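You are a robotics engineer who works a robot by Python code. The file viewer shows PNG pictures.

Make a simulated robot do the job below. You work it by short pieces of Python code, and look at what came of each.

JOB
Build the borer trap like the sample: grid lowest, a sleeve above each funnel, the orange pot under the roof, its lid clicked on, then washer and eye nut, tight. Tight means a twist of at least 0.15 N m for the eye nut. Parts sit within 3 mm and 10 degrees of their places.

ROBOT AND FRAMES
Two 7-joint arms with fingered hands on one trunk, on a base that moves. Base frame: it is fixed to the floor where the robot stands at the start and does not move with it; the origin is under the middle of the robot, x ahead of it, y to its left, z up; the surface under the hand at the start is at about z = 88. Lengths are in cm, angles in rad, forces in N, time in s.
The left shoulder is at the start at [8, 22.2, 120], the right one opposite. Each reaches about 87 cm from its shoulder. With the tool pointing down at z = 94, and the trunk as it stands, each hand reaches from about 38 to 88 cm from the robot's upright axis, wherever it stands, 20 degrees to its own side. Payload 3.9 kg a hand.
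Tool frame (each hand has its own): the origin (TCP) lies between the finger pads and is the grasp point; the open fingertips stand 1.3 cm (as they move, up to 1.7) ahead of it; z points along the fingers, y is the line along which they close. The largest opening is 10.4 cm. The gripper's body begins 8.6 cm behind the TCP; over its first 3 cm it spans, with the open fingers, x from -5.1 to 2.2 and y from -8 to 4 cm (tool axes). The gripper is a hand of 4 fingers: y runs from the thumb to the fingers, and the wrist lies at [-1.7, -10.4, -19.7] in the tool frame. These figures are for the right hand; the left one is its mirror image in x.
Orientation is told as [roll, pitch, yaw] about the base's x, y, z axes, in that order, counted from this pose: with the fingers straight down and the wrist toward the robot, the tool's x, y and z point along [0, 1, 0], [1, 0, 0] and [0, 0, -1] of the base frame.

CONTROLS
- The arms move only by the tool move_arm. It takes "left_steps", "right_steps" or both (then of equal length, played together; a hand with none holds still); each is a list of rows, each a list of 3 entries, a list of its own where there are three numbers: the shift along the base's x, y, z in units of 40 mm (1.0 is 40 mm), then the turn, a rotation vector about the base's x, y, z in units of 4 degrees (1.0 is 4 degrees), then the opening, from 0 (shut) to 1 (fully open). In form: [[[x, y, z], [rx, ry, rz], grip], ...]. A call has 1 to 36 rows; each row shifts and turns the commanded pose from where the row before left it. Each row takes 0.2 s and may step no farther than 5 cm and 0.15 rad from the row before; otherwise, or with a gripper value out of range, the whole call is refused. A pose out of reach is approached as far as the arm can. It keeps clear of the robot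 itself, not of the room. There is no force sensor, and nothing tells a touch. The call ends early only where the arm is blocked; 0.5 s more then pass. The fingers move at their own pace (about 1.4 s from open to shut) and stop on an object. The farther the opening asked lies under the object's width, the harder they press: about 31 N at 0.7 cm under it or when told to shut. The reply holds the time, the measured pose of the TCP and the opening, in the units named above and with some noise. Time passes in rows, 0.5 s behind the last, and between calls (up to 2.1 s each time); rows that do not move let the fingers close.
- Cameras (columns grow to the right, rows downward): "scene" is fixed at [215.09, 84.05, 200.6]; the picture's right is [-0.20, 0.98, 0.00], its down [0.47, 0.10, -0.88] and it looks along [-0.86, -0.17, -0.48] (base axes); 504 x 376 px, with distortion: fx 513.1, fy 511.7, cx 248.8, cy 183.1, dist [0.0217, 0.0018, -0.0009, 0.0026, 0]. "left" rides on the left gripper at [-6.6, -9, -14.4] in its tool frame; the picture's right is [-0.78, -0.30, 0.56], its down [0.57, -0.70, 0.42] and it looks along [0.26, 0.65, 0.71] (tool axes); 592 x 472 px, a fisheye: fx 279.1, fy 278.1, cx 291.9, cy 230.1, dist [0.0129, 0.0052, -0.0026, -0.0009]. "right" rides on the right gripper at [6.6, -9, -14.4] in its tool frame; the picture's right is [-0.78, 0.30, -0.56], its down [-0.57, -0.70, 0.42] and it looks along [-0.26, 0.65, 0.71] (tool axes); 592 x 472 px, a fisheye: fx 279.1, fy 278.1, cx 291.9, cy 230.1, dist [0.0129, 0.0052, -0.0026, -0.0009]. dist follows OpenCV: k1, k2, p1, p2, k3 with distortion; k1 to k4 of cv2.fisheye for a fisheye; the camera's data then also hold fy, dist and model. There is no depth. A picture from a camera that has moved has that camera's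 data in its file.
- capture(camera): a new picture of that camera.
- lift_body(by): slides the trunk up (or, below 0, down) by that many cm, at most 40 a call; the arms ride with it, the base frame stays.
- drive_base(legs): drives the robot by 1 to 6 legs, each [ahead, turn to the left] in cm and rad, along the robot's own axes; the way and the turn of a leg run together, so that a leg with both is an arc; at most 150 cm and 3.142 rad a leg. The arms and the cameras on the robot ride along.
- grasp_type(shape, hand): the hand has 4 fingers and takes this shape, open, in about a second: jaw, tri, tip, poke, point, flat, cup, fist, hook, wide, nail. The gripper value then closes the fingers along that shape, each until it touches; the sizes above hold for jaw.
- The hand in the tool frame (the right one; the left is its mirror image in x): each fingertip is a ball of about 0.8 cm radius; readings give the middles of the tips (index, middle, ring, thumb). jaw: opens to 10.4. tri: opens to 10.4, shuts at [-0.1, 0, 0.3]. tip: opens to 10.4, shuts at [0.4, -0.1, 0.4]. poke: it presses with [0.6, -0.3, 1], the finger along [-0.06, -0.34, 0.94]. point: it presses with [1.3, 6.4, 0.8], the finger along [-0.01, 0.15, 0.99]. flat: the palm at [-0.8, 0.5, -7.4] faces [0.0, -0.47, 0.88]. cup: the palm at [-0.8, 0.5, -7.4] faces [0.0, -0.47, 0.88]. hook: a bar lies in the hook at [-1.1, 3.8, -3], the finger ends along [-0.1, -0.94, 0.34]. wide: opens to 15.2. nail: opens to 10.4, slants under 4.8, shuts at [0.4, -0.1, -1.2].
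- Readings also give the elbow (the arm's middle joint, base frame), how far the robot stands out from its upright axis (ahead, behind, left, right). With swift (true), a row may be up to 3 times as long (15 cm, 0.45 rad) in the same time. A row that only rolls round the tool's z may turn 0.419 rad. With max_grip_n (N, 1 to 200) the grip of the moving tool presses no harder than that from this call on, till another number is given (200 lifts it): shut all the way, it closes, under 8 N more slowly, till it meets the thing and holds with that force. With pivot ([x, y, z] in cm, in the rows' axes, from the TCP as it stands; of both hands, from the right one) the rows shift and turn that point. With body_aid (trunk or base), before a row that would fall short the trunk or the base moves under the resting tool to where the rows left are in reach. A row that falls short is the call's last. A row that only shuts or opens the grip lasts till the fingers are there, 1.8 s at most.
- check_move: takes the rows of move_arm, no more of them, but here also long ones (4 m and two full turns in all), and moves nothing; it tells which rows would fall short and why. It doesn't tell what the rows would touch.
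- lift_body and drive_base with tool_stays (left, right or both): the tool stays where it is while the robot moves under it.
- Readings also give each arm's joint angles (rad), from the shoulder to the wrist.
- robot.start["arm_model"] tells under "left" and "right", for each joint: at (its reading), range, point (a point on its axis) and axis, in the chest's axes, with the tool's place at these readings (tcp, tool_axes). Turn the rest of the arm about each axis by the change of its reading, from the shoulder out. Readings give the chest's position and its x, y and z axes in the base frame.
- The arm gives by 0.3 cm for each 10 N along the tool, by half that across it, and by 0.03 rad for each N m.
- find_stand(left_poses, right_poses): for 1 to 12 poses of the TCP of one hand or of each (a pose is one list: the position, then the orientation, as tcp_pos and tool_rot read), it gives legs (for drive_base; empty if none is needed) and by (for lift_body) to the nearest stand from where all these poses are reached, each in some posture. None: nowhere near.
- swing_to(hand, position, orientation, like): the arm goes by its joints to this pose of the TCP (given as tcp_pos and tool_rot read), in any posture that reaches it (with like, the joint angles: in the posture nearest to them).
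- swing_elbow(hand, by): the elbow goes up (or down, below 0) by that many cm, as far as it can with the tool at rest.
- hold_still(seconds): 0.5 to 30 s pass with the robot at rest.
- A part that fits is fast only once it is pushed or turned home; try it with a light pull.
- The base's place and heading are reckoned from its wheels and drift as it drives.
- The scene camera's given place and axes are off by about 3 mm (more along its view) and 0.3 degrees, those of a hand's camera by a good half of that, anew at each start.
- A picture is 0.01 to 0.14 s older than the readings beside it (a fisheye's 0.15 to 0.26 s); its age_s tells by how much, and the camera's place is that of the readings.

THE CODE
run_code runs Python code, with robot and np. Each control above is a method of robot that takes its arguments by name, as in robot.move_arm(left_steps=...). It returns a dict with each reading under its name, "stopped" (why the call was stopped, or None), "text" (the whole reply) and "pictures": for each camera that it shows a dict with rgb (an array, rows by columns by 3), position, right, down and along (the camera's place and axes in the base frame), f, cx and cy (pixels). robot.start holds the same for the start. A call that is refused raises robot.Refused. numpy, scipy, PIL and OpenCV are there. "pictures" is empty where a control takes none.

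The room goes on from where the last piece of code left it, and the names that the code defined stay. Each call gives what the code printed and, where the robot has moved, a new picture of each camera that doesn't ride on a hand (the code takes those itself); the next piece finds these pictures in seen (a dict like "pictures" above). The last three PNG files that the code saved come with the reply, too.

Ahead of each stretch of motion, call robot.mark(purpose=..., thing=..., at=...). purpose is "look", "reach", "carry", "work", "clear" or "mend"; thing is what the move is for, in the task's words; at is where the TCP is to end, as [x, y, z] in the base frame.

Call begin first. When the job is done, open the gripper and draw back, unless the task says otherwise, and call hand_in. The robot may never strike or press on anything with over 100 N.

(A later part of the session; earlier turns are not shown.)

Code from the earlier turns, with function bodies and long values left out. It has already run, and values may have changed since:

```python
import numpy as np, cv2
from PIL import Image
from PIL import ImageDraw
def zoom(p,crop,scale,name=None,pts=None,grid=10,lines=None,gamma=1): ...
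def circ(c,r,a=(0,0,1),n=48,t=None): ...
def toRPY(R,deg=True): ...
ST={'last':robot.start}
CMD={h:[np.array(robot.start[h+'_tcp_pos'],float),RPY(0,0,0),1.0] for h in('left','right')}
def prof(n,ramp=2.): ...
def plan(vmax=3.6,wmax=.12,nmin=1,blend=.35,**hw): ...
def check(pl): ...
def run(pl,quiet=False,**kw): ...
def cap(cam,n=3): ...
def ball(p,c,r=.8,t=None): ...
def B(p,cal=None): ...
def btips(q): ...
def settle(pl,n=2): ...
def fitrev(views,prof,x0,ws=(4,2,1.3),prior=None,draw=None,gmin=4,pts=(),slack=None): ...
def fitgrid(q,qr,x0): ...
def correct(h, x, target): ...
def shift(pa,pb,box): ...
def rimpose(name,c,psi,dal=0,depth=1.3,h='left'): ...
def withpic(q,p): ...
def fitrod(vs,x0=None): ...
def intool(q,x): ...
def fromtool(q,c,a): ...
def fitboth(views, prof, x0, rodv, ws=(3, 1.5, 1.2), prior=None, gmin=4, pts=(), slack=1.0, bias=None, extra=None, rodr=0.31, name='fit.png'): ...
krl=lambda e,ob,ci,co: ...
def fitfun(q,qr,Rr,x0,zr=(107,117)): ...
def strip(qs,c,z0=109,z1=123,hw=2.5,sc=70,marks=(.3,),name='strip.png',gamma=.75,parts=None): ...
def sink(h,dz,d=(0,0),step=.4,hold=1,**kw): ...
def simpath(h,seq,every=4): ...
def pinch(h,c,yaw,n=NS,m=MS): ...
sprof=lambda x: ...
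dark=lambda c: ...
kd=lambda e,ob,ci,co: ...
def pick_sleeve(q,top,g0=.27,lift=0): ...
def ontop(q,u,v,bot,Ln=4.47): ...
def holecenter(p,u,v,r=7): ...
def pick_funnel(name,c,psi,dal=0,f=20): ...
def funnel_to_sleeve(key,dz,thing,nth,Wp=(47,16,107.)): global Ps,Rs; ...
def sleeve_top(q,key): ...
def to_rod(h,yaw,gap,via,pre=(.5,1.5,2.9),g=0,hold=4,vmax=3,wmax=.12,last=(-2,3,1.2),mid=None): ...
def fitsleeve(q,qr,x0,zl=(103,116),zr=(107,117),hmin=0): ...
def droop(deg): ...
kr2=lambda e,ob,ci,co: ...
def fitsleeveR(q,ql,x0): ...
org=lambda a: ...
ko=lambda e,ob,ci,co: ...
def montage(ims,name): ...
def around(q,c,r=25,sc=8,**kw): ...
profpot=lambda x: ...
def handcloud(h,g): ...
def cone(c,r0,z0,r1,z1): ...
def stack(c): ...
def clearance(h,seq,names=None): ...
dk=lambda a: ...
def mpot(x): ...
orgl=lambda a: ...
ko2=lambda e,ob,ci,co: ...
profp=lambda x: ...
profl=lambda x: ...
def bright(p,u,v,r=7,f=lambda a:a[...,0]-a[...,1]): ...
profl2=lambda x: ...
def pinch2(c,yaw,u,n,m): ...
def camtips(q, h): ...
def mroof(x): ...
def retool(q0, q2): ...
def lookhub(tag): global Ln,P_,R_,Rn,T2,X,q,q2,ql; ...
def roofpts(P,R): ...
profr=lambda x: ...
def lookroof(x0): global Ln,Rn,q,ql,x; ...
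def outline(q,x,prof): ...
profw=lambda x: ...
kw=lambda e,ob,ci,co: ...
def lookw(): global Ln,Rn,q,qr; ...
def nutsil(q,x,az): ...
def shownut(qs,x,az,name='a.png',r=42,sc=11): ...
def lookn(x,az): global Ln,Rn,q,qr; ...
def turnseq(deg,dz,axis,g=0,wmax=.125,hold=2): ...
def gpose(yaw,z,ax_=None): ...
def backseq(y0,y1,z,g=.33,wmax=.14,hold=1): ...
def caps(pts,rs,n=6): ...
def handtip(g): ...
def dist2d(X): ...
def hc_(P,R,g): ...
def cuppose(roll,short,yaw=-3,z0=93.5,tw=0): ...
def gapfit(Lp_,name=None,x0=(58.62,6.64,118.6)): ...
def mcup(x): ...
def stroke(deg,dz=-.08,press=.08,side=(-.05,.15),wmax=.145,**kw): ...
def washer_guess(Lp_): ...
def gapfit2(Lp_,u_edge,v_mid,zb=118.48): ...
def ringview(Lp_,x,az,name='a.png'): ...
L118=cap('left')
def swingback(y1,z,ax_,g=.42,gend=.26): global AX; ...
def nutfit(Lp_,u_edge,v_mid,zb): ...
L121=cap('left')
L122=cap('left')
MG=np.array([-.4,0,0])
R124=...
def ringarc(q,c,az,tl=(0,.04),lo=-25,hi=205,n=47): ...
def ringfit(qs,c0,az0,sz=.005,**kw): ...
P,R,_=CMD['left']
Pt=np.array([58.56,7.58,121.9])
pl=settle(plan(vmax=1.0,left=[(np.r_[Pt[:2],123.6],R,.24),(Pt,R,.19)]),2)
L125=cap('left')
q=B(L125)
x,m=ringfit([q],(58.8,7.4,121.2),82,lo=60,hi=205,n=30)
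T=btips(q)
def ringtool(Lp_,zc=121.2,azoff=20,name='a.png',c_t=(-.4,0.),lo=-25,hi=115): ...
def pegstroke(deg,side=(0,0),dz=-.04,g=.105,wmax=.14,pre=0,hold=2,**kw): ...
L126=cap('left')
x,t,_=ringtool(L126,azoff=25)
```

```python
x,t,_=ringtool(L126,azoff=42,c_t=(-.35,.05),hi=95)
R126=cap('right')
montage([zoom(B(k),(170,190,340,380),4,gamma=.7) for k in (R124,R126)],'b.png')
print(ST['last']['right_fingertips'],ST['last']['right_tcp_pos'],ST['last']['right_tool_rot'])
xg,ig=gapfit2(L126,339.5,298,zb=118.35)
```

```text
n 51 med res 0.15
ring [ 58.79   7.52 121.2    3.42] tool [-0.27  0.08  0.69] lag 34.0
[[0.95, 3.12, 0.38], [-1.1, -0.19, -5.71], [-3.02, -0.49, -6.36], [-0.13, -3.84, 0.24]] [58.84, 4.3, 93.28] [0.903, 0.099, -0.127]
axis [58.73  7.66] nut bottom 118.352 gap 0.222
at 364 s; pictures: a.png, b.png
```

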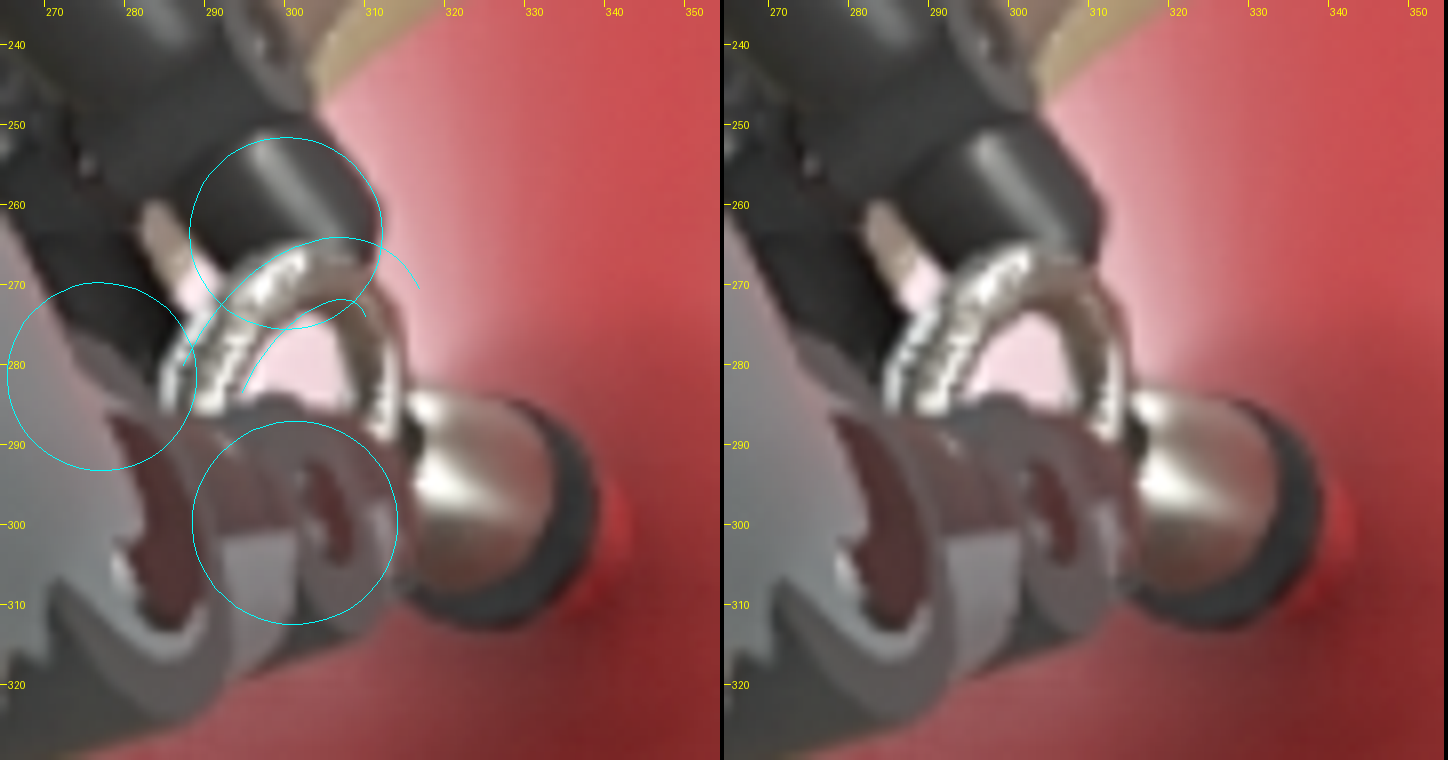

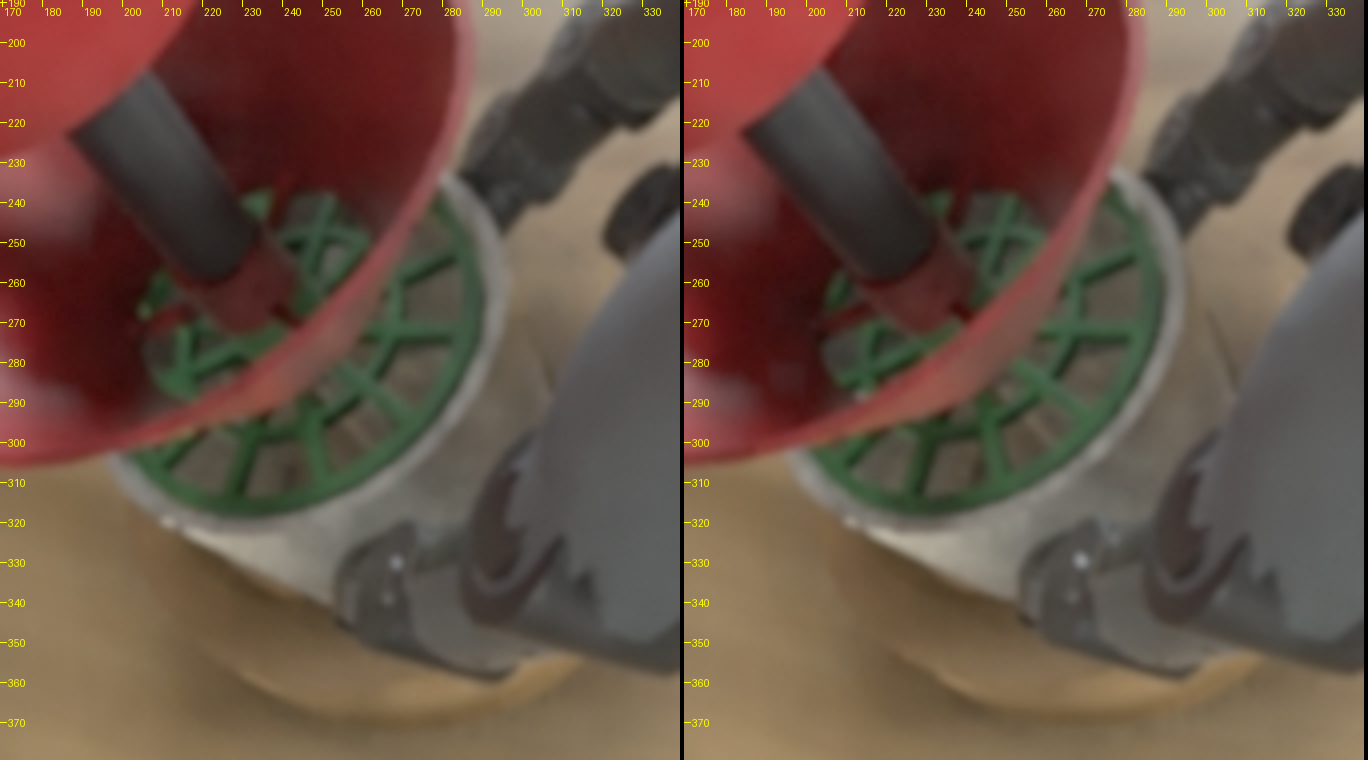

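```python
def lagview(Lp_,lags,c_t=(-.3,.05),zc=121.2,name='a.png'):
    q=B(Lp_);yaw=toRPY(q['R'])[2];c0=q['P']+q['R']@np.array([c_t[0],c_t[1],0]);c0[2]=zc
    montage([zoom(q,(278,255,342,316),7,lines=ringarc(q,c0,yaw+l,lo=-70,hi=200)+[circ(c0-[0,.12,2.92],.87)],gamma=.8) for l in lags],name)
lagview(L126,(34,44,54),c_t=(-.3,-.02))
print(q['R'].T@(np.r_[xg[:2],121.2]-B(L126)['P']), B(L126)['R'].T@(np.r_[xg[:2],121.2]-B(L126)['P']))
```

```text
[ 0.05 -0.17  0.69] [-0.18 -0.04  0.69]
at 364 s; pictures: a.png
```

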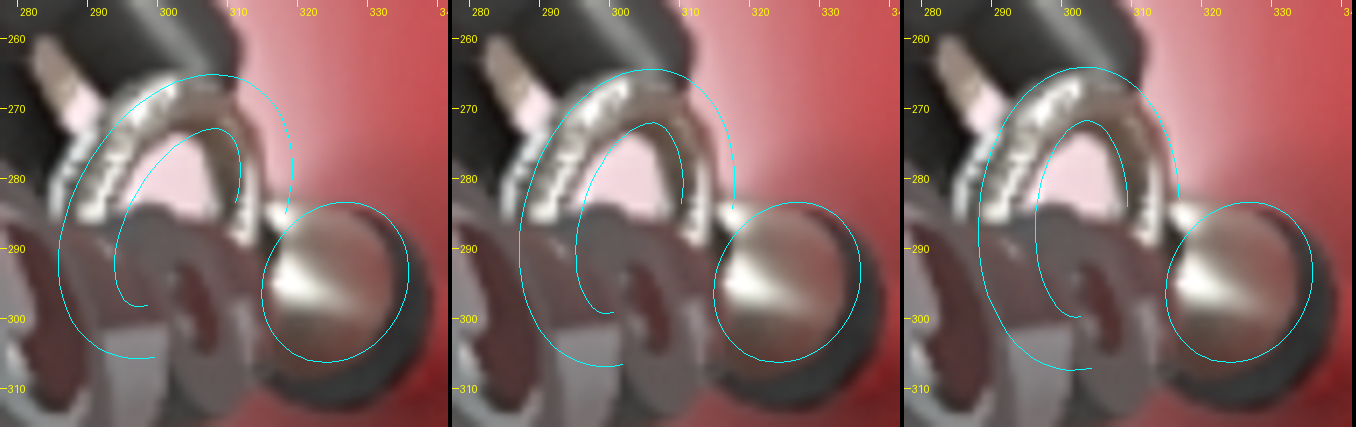

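```python
L126b=cap('left',8)
q=B(L126b)
montage([zoom(q,(268,245,328,305),12,gamma=.55),zoom(q,(268,245,328,305),12,gamma=1.0)],'a.png')
S126=cap('scene',8);montage([around(B(S126),[58.7,7.5,121.5],18,20,gamma=.7)],'b.png')
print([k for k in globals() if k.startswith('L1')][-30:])
```

```text
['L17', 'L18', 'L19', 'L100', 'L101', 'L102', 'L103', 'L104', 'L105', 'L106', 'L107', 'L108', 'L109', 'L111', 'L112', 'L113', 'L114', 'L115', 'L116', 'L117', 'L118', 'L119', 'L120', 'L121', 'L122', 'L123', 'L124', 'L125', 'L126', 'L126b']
at 364 s; pictures: a.png, b.png
```

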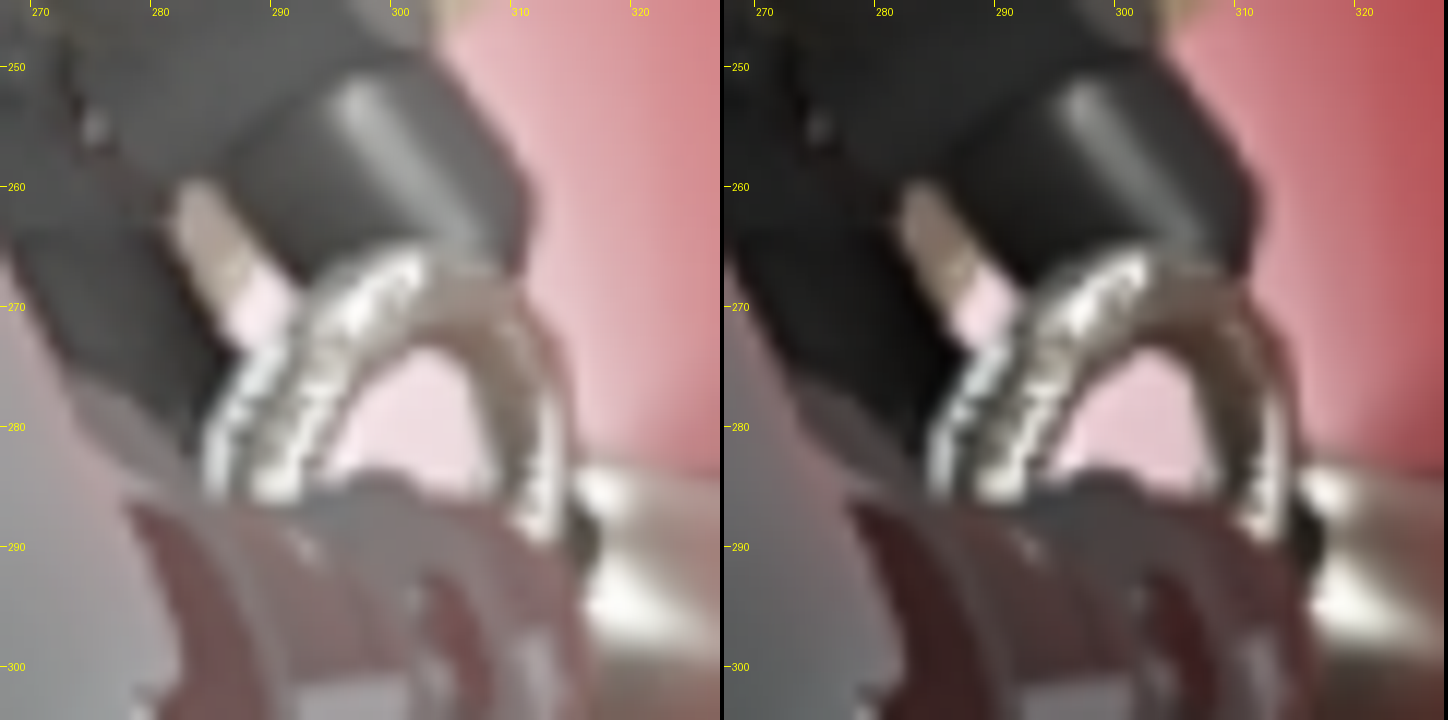

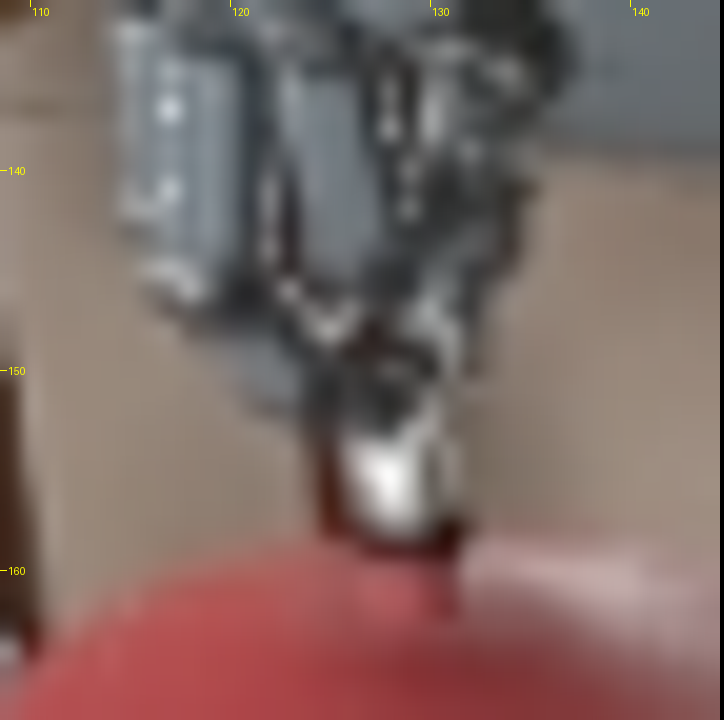

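```python
names=[f'L{i}' for i in range(100,127) if f'L{i}' in globals()]
ims=[]
for n in names:
    k=globals()[n];rd=k['rd'];ft=np.array(rd['left_fingertips'])
    print(n,rd['clock'],rd['left_shape'],'w',rd['left_gripper_width'],'P',rd['left_tcp_pos'],'yaw',round(np.degrees(rd['left_tool_rot'][2]),1),ft[[0,1,3]].tolist())
    im=zoom(B(k),(270,245,350,325),3,gamma=.8,grid=0);ImageDraw.Draw(im).text((4,4),n,fill='yellow');ims.append(im)
W=7;H=-(-len(ims)//W);out=Image.new('RGB',(244*W,244*H))
for i,im in enumerate(ims):out.paste(im,(244*(i%W),244*(i//W)))
out.save('a.png')
Image.fromarray(L126b['rgb']).resize((1184,944),Image.BICUBIC).save('b.png')
```

```text
L100 277.3 tri w 3.02 P [66.03, 39.52, 90.53] yaw -35.1 [[-0.9, 2.31, 0.42], [1.15, 2.33, 0.35], [0.03, -2.26, 0.27]]
L101 279.6 tri w 0.75 P [66.03, 39.52, 90.55] yaw -35.1 [[-0.81, 0.96, 0.4], [1.05, 0.96, 0.43], [-0.05, -1.52, 0.21]]
L102 284.8 tri w 0.63 P [58.51, 6.62, 121.92] yaw -42.9 [[-0.87, 0.91, 0.58], [1.05, 0.96, 0.43], [-0.05, -1.52, 0.21]]
L103 286.1 tri w 0.63 P [58.45, 6.67, 121.22] yaw -43.3 [[-0.87, 0.91, 0.58], [1.05, 0.96, 0.43], [-0.05, -1.52, 0.21]]
L104 287.4 tri w 0.63 P [58.43, 6.67, 120.27] yaw -43.2 [[-0.87, 0.91, 0.58], [1.05, 0.96, 0.43], [-0.05, -1.52, 0.21]]
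L105 288.5 tri w 0.63 P [58.42, 6.67, 119.84] yaw -43.1 [[-0.87, 0.91, 0.58], [1.05, 0.96, 0.43], [0.0, -1.45, 0.29]]
L106 291.9 tri w 0.63 P [58.6, 6.93, 120.04] yaw -115.0 [[-0.82, 0.96, 0.44], [1.14, 1.03, 0.28], [0.0, -1.45, 0.29]]
L107 298.4 tri w 3.46 P [58.68, 6.54, 119.85] yaw 34.9 [[-0.89, 2.54, 0.45], [1.1, 2.52, 0.45], [-0.05, -2.58, 0.31]]
L108 300.5 tri w 1.02 P [58.69, 6.55, 119.77] yaw 34.8 [[-0.72, 1.25, 0.4], [1.12, 1.16, 0.36], [0.02, -1.32, 0.31]]
L109 305.5 tri w 0.89 P [58.4, 6.59, 119.73] yaw -115.4 [[-0.77, 1.06, 0.4], [1.14, 1.14, 0.27], [0.02, -1.32, 0.31]]
L111 311.4 tri w 3.38 P [58.57, 6.63, 119.82] yaw 35.0 [[-0.89, 2.55, 0.36], [1.14, 2.47, 0.26], [0.06, -2.67, 0.37]]
L112 313.0 tri w 0.77 P [58.82, 6.48, 119.82] yaw 34.8 [[-0.8, 1.21, 0.48], [1.16, 1.17, 0.39], [-0.06, -1.33, 0.3]]
L113 315.5 tri w 0.71 P [58.77, 6.47, 119.8] yaw 34.8 [[-0.78, 0.89, 0.37], [1.11, 1.14, 0.28], [-0.04, -1.08, 0.15]]
L114 320.2 tri w 0.62 P [58.67, 6.62, 119.52] yaw -120.6 [[-0.62, 0.81, 0.27], [1.07, 0.91, 0.31], [-0.12, -0.73, 0.08]]
L115 326.6 tri w 3.65 P [58.79, 6.41, 119.79] yaw 39.8 [[-0.88, 2.5, 0.39], [1.07, 2.43, 0.39], [-0.03, -2.47, 0.28]]
L116 328.3 tri w 2.57 P [59.12, 7.19, 122.53] yaw 21.5 [[-0.85, 2.11, 0.49], [1.16, 1.97, 0.35], [0.05, -2.14, 0.27]]
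L117 331.4 tri w 0.07 P [58.92, 7.36, 122.59] yaw 21.5 [[-0.67, 0.62, 0.4], [1.09, 0.73, 0.29], [0.0, -0.96, 0.3]]
L118 335.7 tri w 0.0 P [58.85, 7.71, 122.58] yaw -122.4 [[-0.73, 0.4, 0.39], [1.09, 0.45, 0.21], [-0.06, -0.7, 0.22]]
L119 343.2 tri w 2.54 P [58.95, 7.53, 122.65] yaw 54.5 [[-0.88, 2.09, 0.36], [1.12, 2.25, 0.37], [0.08, -2.29, 0.27]]
L120 344.5 tri w 0.22 P [59.02, 7.69, 122.55] yaw 54.5 [[-0.8, 0.8, 0.42], [1.03, 0.42, 0.35], [0.04, -1.25, 0.32]]
L121 349.8 tri w 0.0 P [58.89, 7.77, 122.47] yaw -122.6 [[-0.62, 0.43, 0.37], [1.08, 0.06, 0.21], [-0.31, -0.63, 0.19]]
L122 351.9 tri w 4.17 P [58.93, 7.72, 122.43] yaw -122.6 [[-0.97, 3.01, 0.37], [1.12, 3.0, 0.43], [0.0, -2.97, 0.33]]
L123 355.4 tri w 4.19 P [58.78, 7.54, 124.69] yaw -33.7 [[-0.97, 3.01, 0.37], [1.12, 3.0, 0.43], [0.0, -2.97, 0.33]]
L124 359.0 tri w 3.1 P [58.14, 7.46, 124.5] yaw 61.6 [[-0.93, 2.24, 0.46], [1.11, 2.29, 0.44], [-0.07, -2.4, 0.29]]
L125 360.4 tri w 1.9 P [58.62, 7.62, 121.77] yaw 61.6 [[-0.82, 1.78, 0.38], [1.12, 1.82, 0.48], [0.0, -1.81, 0.26]]
L126 364.0 tri w 0.95 P [58.97, 7.78, 121.89] yaw -30.7 [[-0.81, 1.38, 0.42], [1.16, 1.09, 0.23], [0.01, -1.03, 0.33]]
at 364 s; pictures: a.png, b.png
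```

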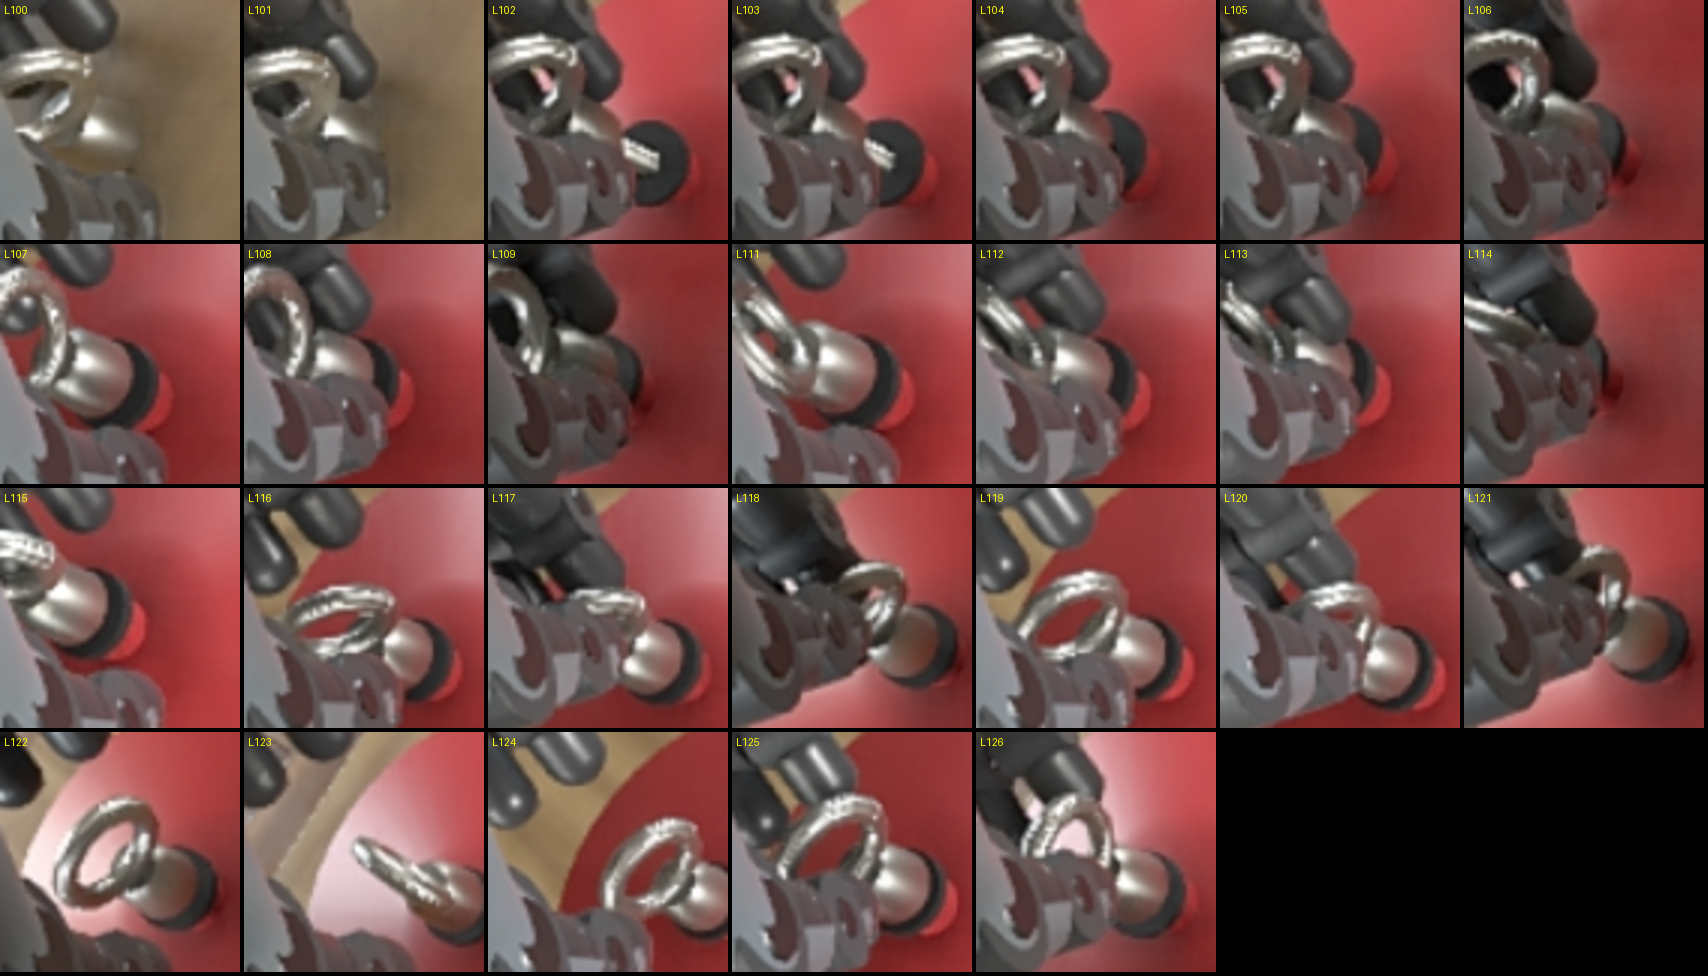

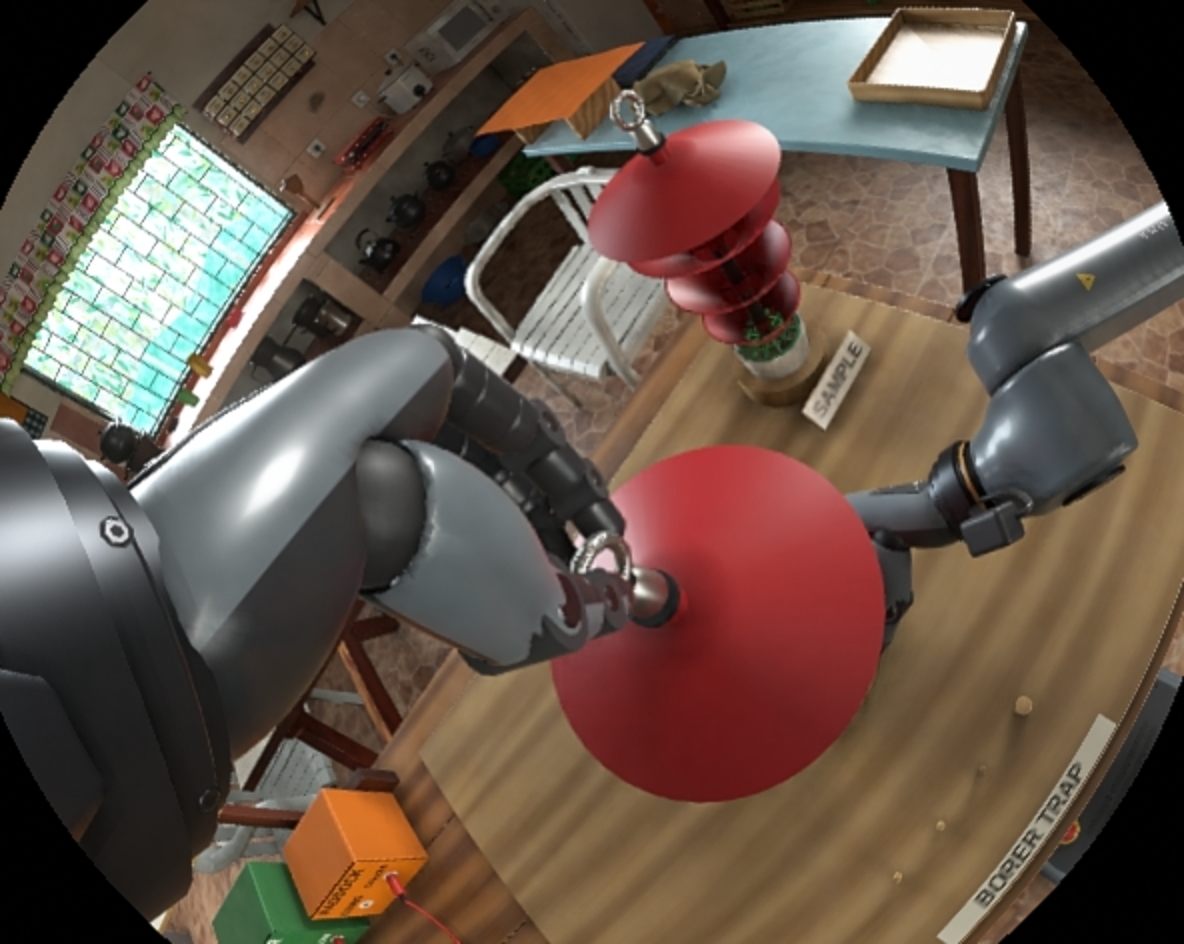

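```python
MG=np.array([-.3,0,0])
pegstroke(-22,side=(-.05,.03),dz=-.06,g=.06,pre=1)
L127=cap('left');print(ST['last']['left_fingertips'])
lagview(L127,(34,44,54),c_t=(-.2,-.02))
R127=cap('right');montage([zoom(B(k),(170,190,340,380),4,gamma=.7) for k in (R126,R127)],'b.png')
```

```text
left t 366.3 pos [ 58.9    7.79 121.78] rpy [  0.17   0.11 -52.25] w 0.69 err [-0.05  0.15 -0.02] [ 0.2  -0.07 -0.25] q [ 1.92  1.22 -1.42  1.77  2.02 -1.06  0.06]
[[-0.9, 1.07, 0.3], [1.13, 0.88, 0.35], [3.01, -0.6, -5.92], [-0.07, -0.94, 0.2]]
at 366 s; pictures: scene, a.png, b.png
```

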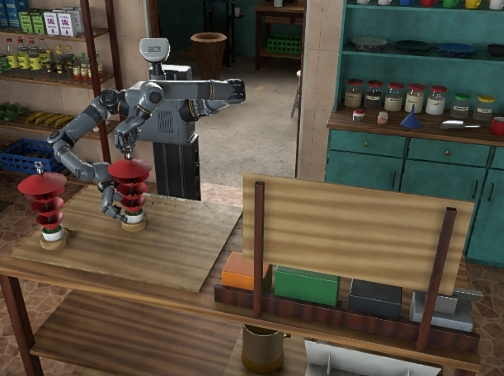

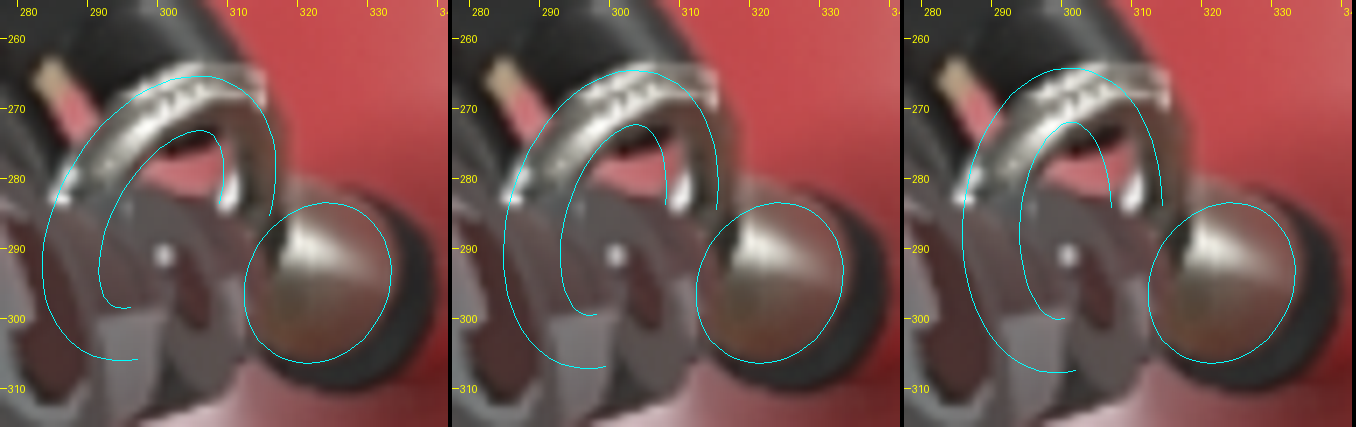

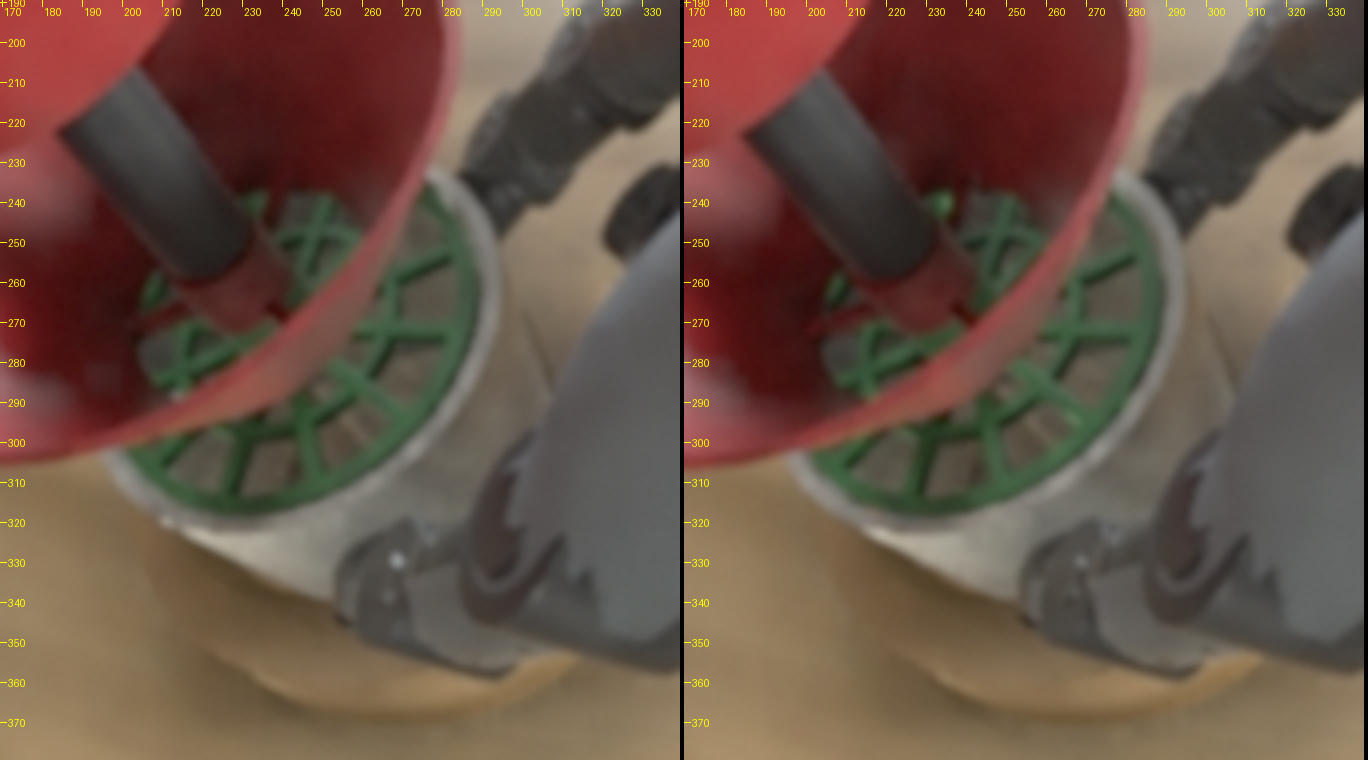

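```python
pegstroke(-70,side=(-.15,.1),dz=-.03,g=.06)
L128=cap('left');print(ST['last']['left_fingertips'])
lagview(L128,(24,34,44),c_t=(-.3,.05))
R128=cap('right');montage([zoom(B(k),(170,190,340,380),4,gamma=.7) for k in (R127,R128)],'b.png')
```

```text
left t 369.2 pos [ 58.8    7.43 121.74] rpy [   0.11    0.11 -122.56] w 0.42 err [-0.02  0.03 -0.03] [ 0.04 -0.16 -0.56] q [ 1.78  0.77 -1.13  1.    2.38 -1.81 -1.26]
[[-0.9, 1.07, 0.3], [1.13, 0.88, 0.35], [3.0, -0.68, -5.86], [-0.08, -0.96, 0.41]]
at 369 s; pictures: scene, a.png, b.png
```

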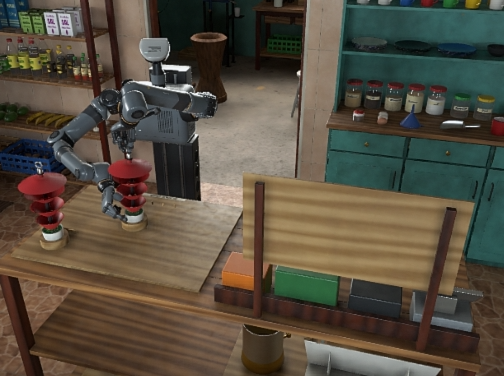

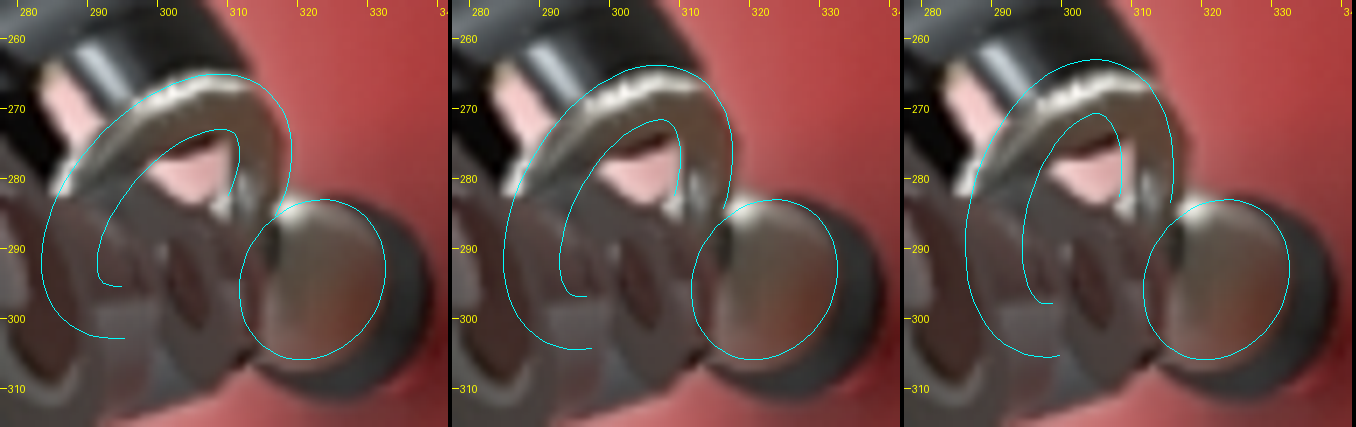

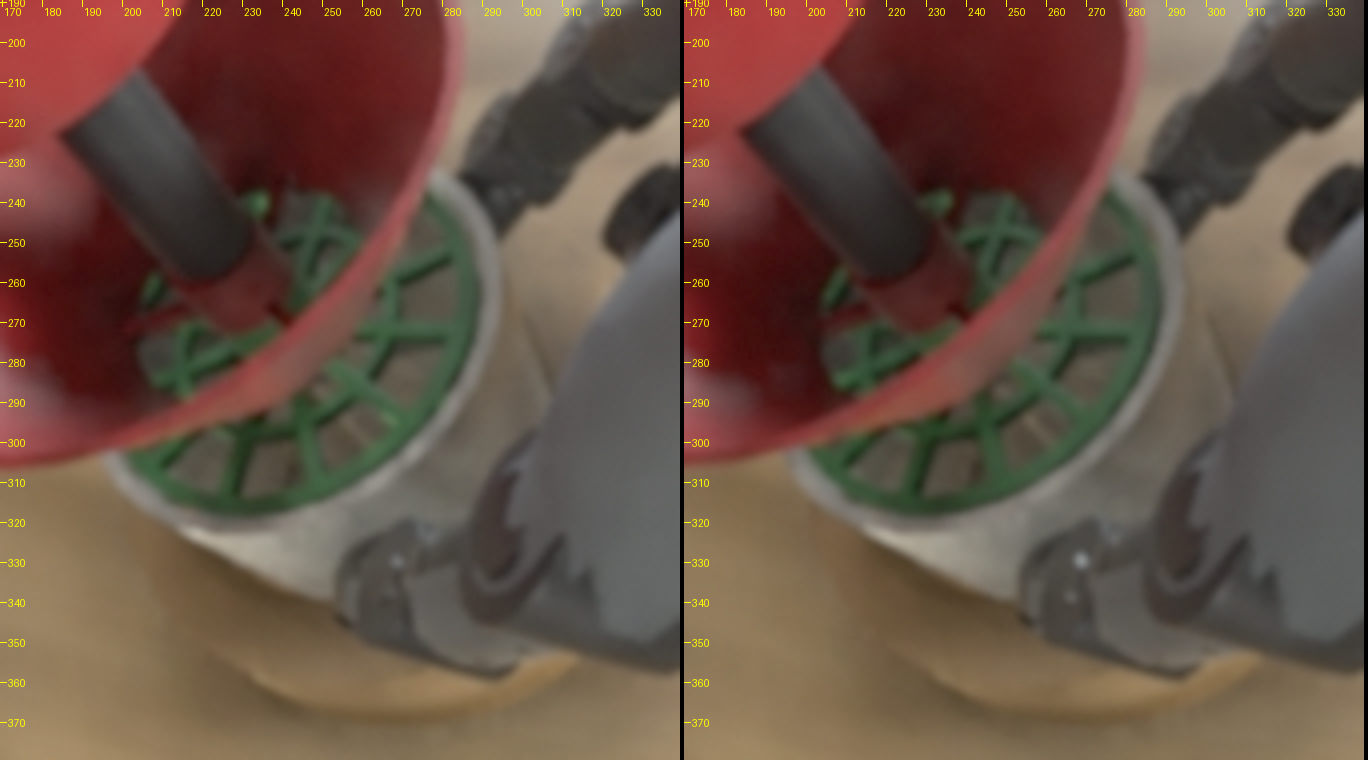

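```python
ims=[]
for k,(ue,vm) in zip((L118,L121,L122,L128),((349,300),(346,299),(341.5,297),(339.5,296))):
    x,im=gapfit2(k,ue,vm,zb=118.4)
    q=B(k)
    ims.append(around(q,x[:3],20,10,lines=[circ(x[:3],.87),circ(np.r_[x[3:5],117.78],1.1)],gamma=.7))
montage(ims,'a.png')
q=B(L128);print(q['P']+q['R']@np.array([-.3,.05,0]),CMD['left'][0]+CMD['left'][1]@MG)
```

```text
axis [58.37  8.05] nut bottom 117.858 gap -0.272
axis [58.34  7.9 ] nut bottom 117.329 gap -0.801
axis [58.52  7.75] nut bottom 118.502 gap 0.372
axis [58.64  7.6 ] nut bottom 118.45 gap 0.32
[ 58.55   7.56 121.77] [ 58.56   7.56 121.77]
at 369 s; pictures: a.png
```

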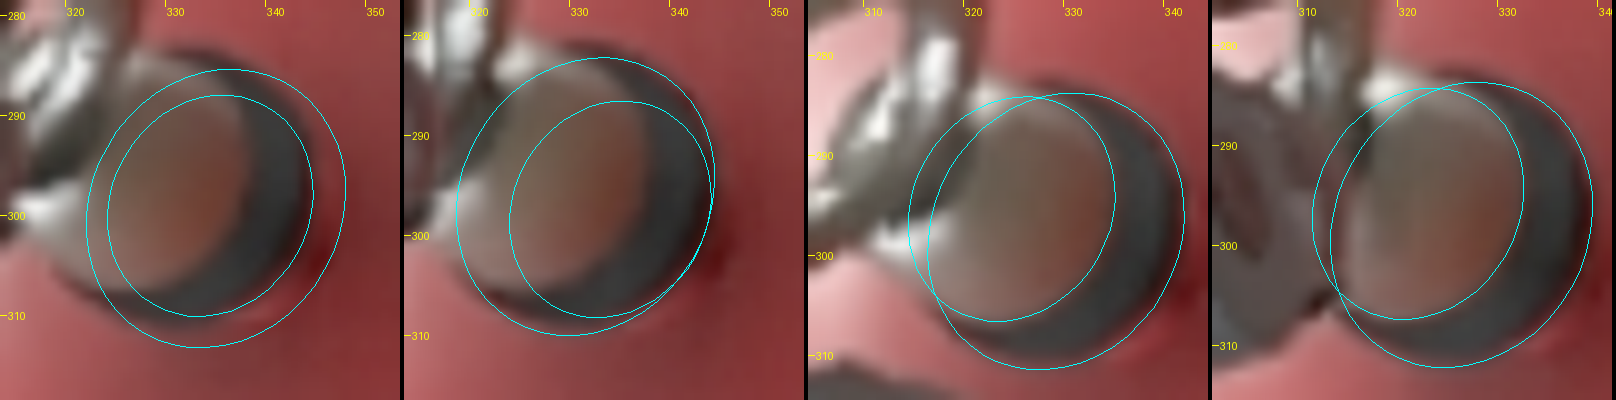

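```python
def pegback(y1,Pend,g=.40,gend=.2,wmax=.147):
    P,R,g0=CMD['left'];y0=toRPY(R)[2];sq=turnseq(y1-y0,0,P+R@MG,g=g,wmax=wmax,hold=0);n=len(sq);s=prof(n)[0]
    d=np.array(Pend)-sq[-1][0]
    out=[]
    for i,(s_,(p,R_,_)) in enumerate(zip(s,sq)):
        left=(1-s_)*(y1-y0)
        out.append((p+d*s_,R_,g if left>14 else gend))
    out+=[out[-1]]
    robot.mark(purpose='reach',thing='eye nut',at=[float(v) for v in out[-1][0]])
    pl={'left':out};c=check(pl)
    return run(pl) if 'every row' in c['text'] else None
pegback(60,[58.6,7.58,121.82])
L129=cap('left');x,t,_=ringtool(L129,azoff=27,c_t=(-.3,.05),hi=100)
```

```text
rows 25 every row is in reach
left fingertips at the last pose, as now bent (base frame): [[59.8, 8.1, 121.4], [58.1, 8.9, 121.5], [55.6, 8.5, 127.6], [58.1, 6.8, 121.5]]
left t 374.6 pos [ 58.65   7.66 121.73] rpy [ 0.11 -0.06 59.53] w 2.15 err [ 0.05  0.08 -0.09] [ 0.11  0.07 -0.47] q [ 2.25  0.79 -1.76  1.63  1.76 -1.77  2.14]
   n 36 med res 0.31
ring [ 58.96   7.53 121.2  104.25] tool [-0.39  0.07  0.47] lag 44.7
at 375 s; pictures: scene, a.png
```

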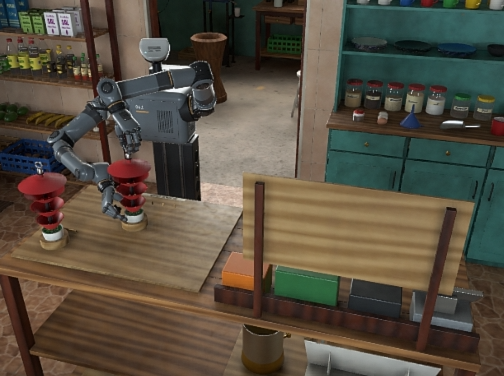

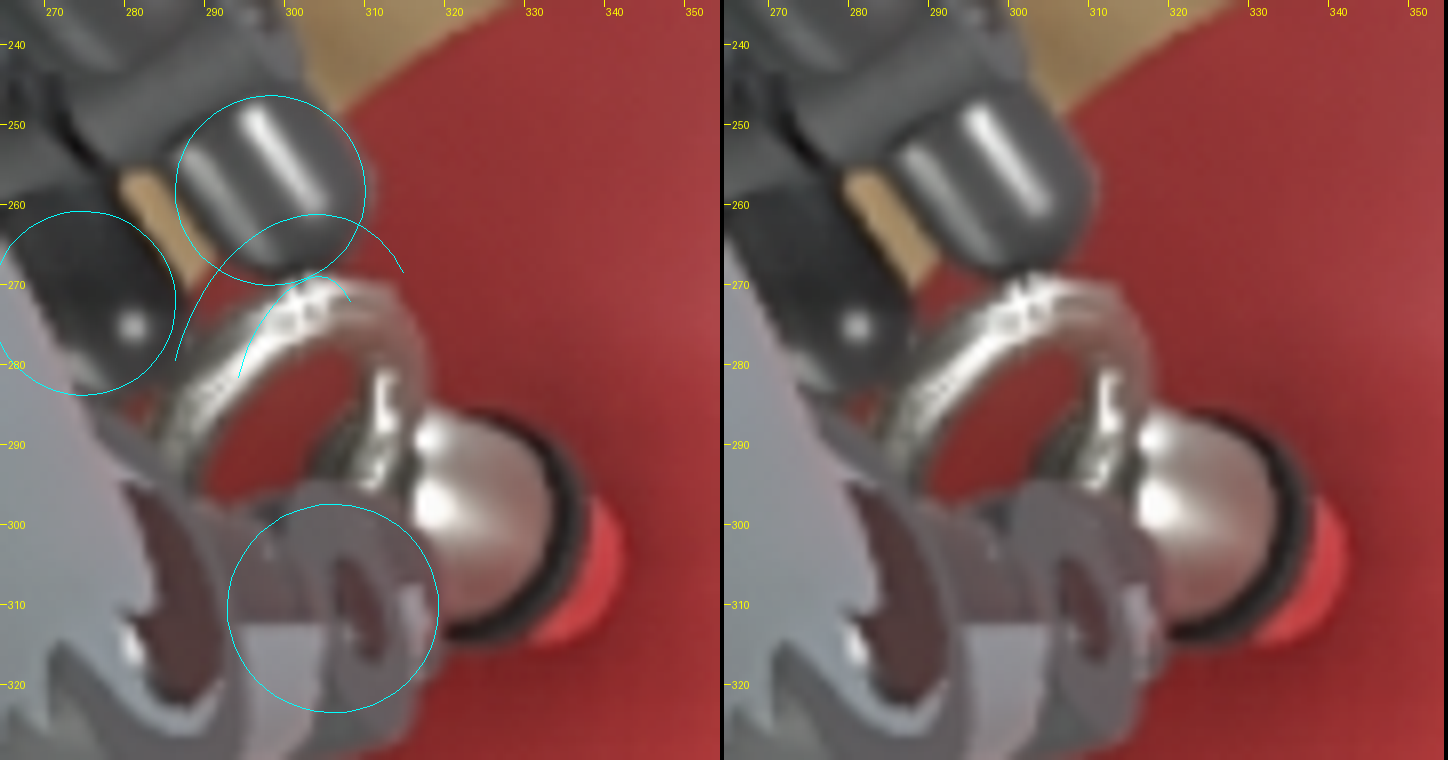

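```python
x,t,_=ringtool(L129,azoff=25,c_t=(-.3,-.22),hi=110)
```

```text
n 34 med res 0.09
ring [ 58.8    7.42 121.2   76.14] tool [-0.31 -0.11  0.47] lag 16.6
at 375 s; pictures: a.png
```

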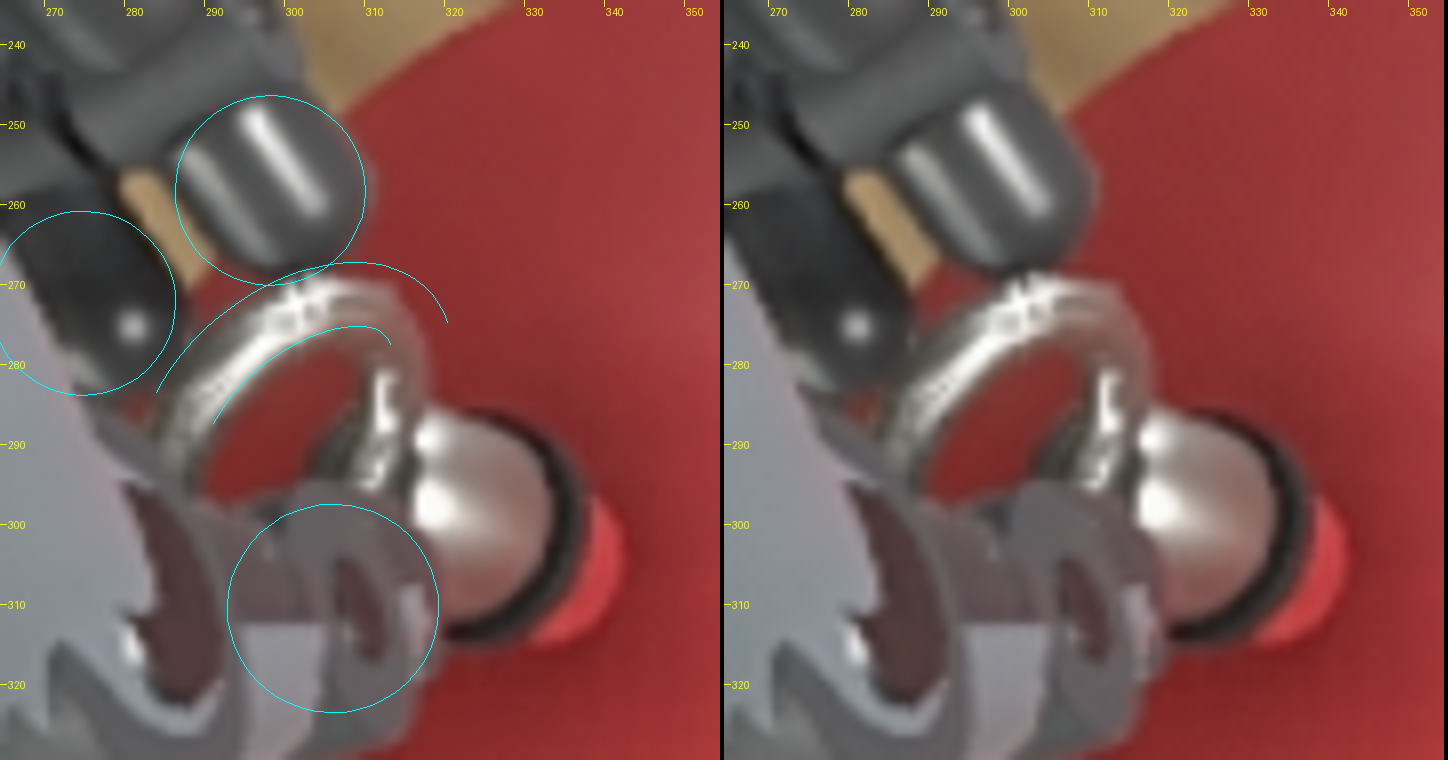

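```python
def pegstroke2(deg,corr=(0,0),side=(0,0),dz=-.03,g=.06,wmax=.14,pre=1,**kw):
    sv=list(CMD['left']);P,R,_=sv;P1=P+np.r_[corr,0];CMD['left']=[P1,R,g]
    sq=turnseq(deg,dz,P1+R@MG,g=g,wmax=wmax,hold=0);CMD['left']=sv;n=len(sq);s=prof(n)[0]
    sq=[(P1,R,g)]*pre+[(p+np.r_[side,0]*s_,R_,gg) for s_,(p,R_,gg) in zip(s,sq)]
    robot.mark(purpose='work',thing='eye nut',at=[float(v) for v in sq[-1][0]])
    return run({'left':sq},**kw)
def pegview(Lp_,ref,name='a.png'):
    montage([zoom(B(k),(275,252,348,320),9,gamma=.8) for k in (ref,Lp_)],name)
xg,_=gapfit2(L129,337.5,300,zb=118.2)
pegstroke2(-112,corr=(-.17,0),side=(-.12,-.02),max_grip_n=20)
L130=cap('left');print(ST['last']['left_fingertips']);pegview(L130,L127)
```

```text
axis [58.53  7.4 ] nut bottom 118.146 gap 0.016
left t 378.4 pos [ 58.65   7.56 121.8 ] rpy [  0.     0.11 -52.48] w 0.35 err [-0.16 -0.03  0.01] [ 0.09  0.07 -0.48] q [ 1.94  1.22 -1.44  1.77  2.04 -1.04  0.05]
[[-0.68, 0.71, 0.4], [1.06, 0.93, 0.38], [3.03, -0.7, -5.6], [-0.11, -1.01, 0.26]]
at 378 s; pictures: scene, a.png
```

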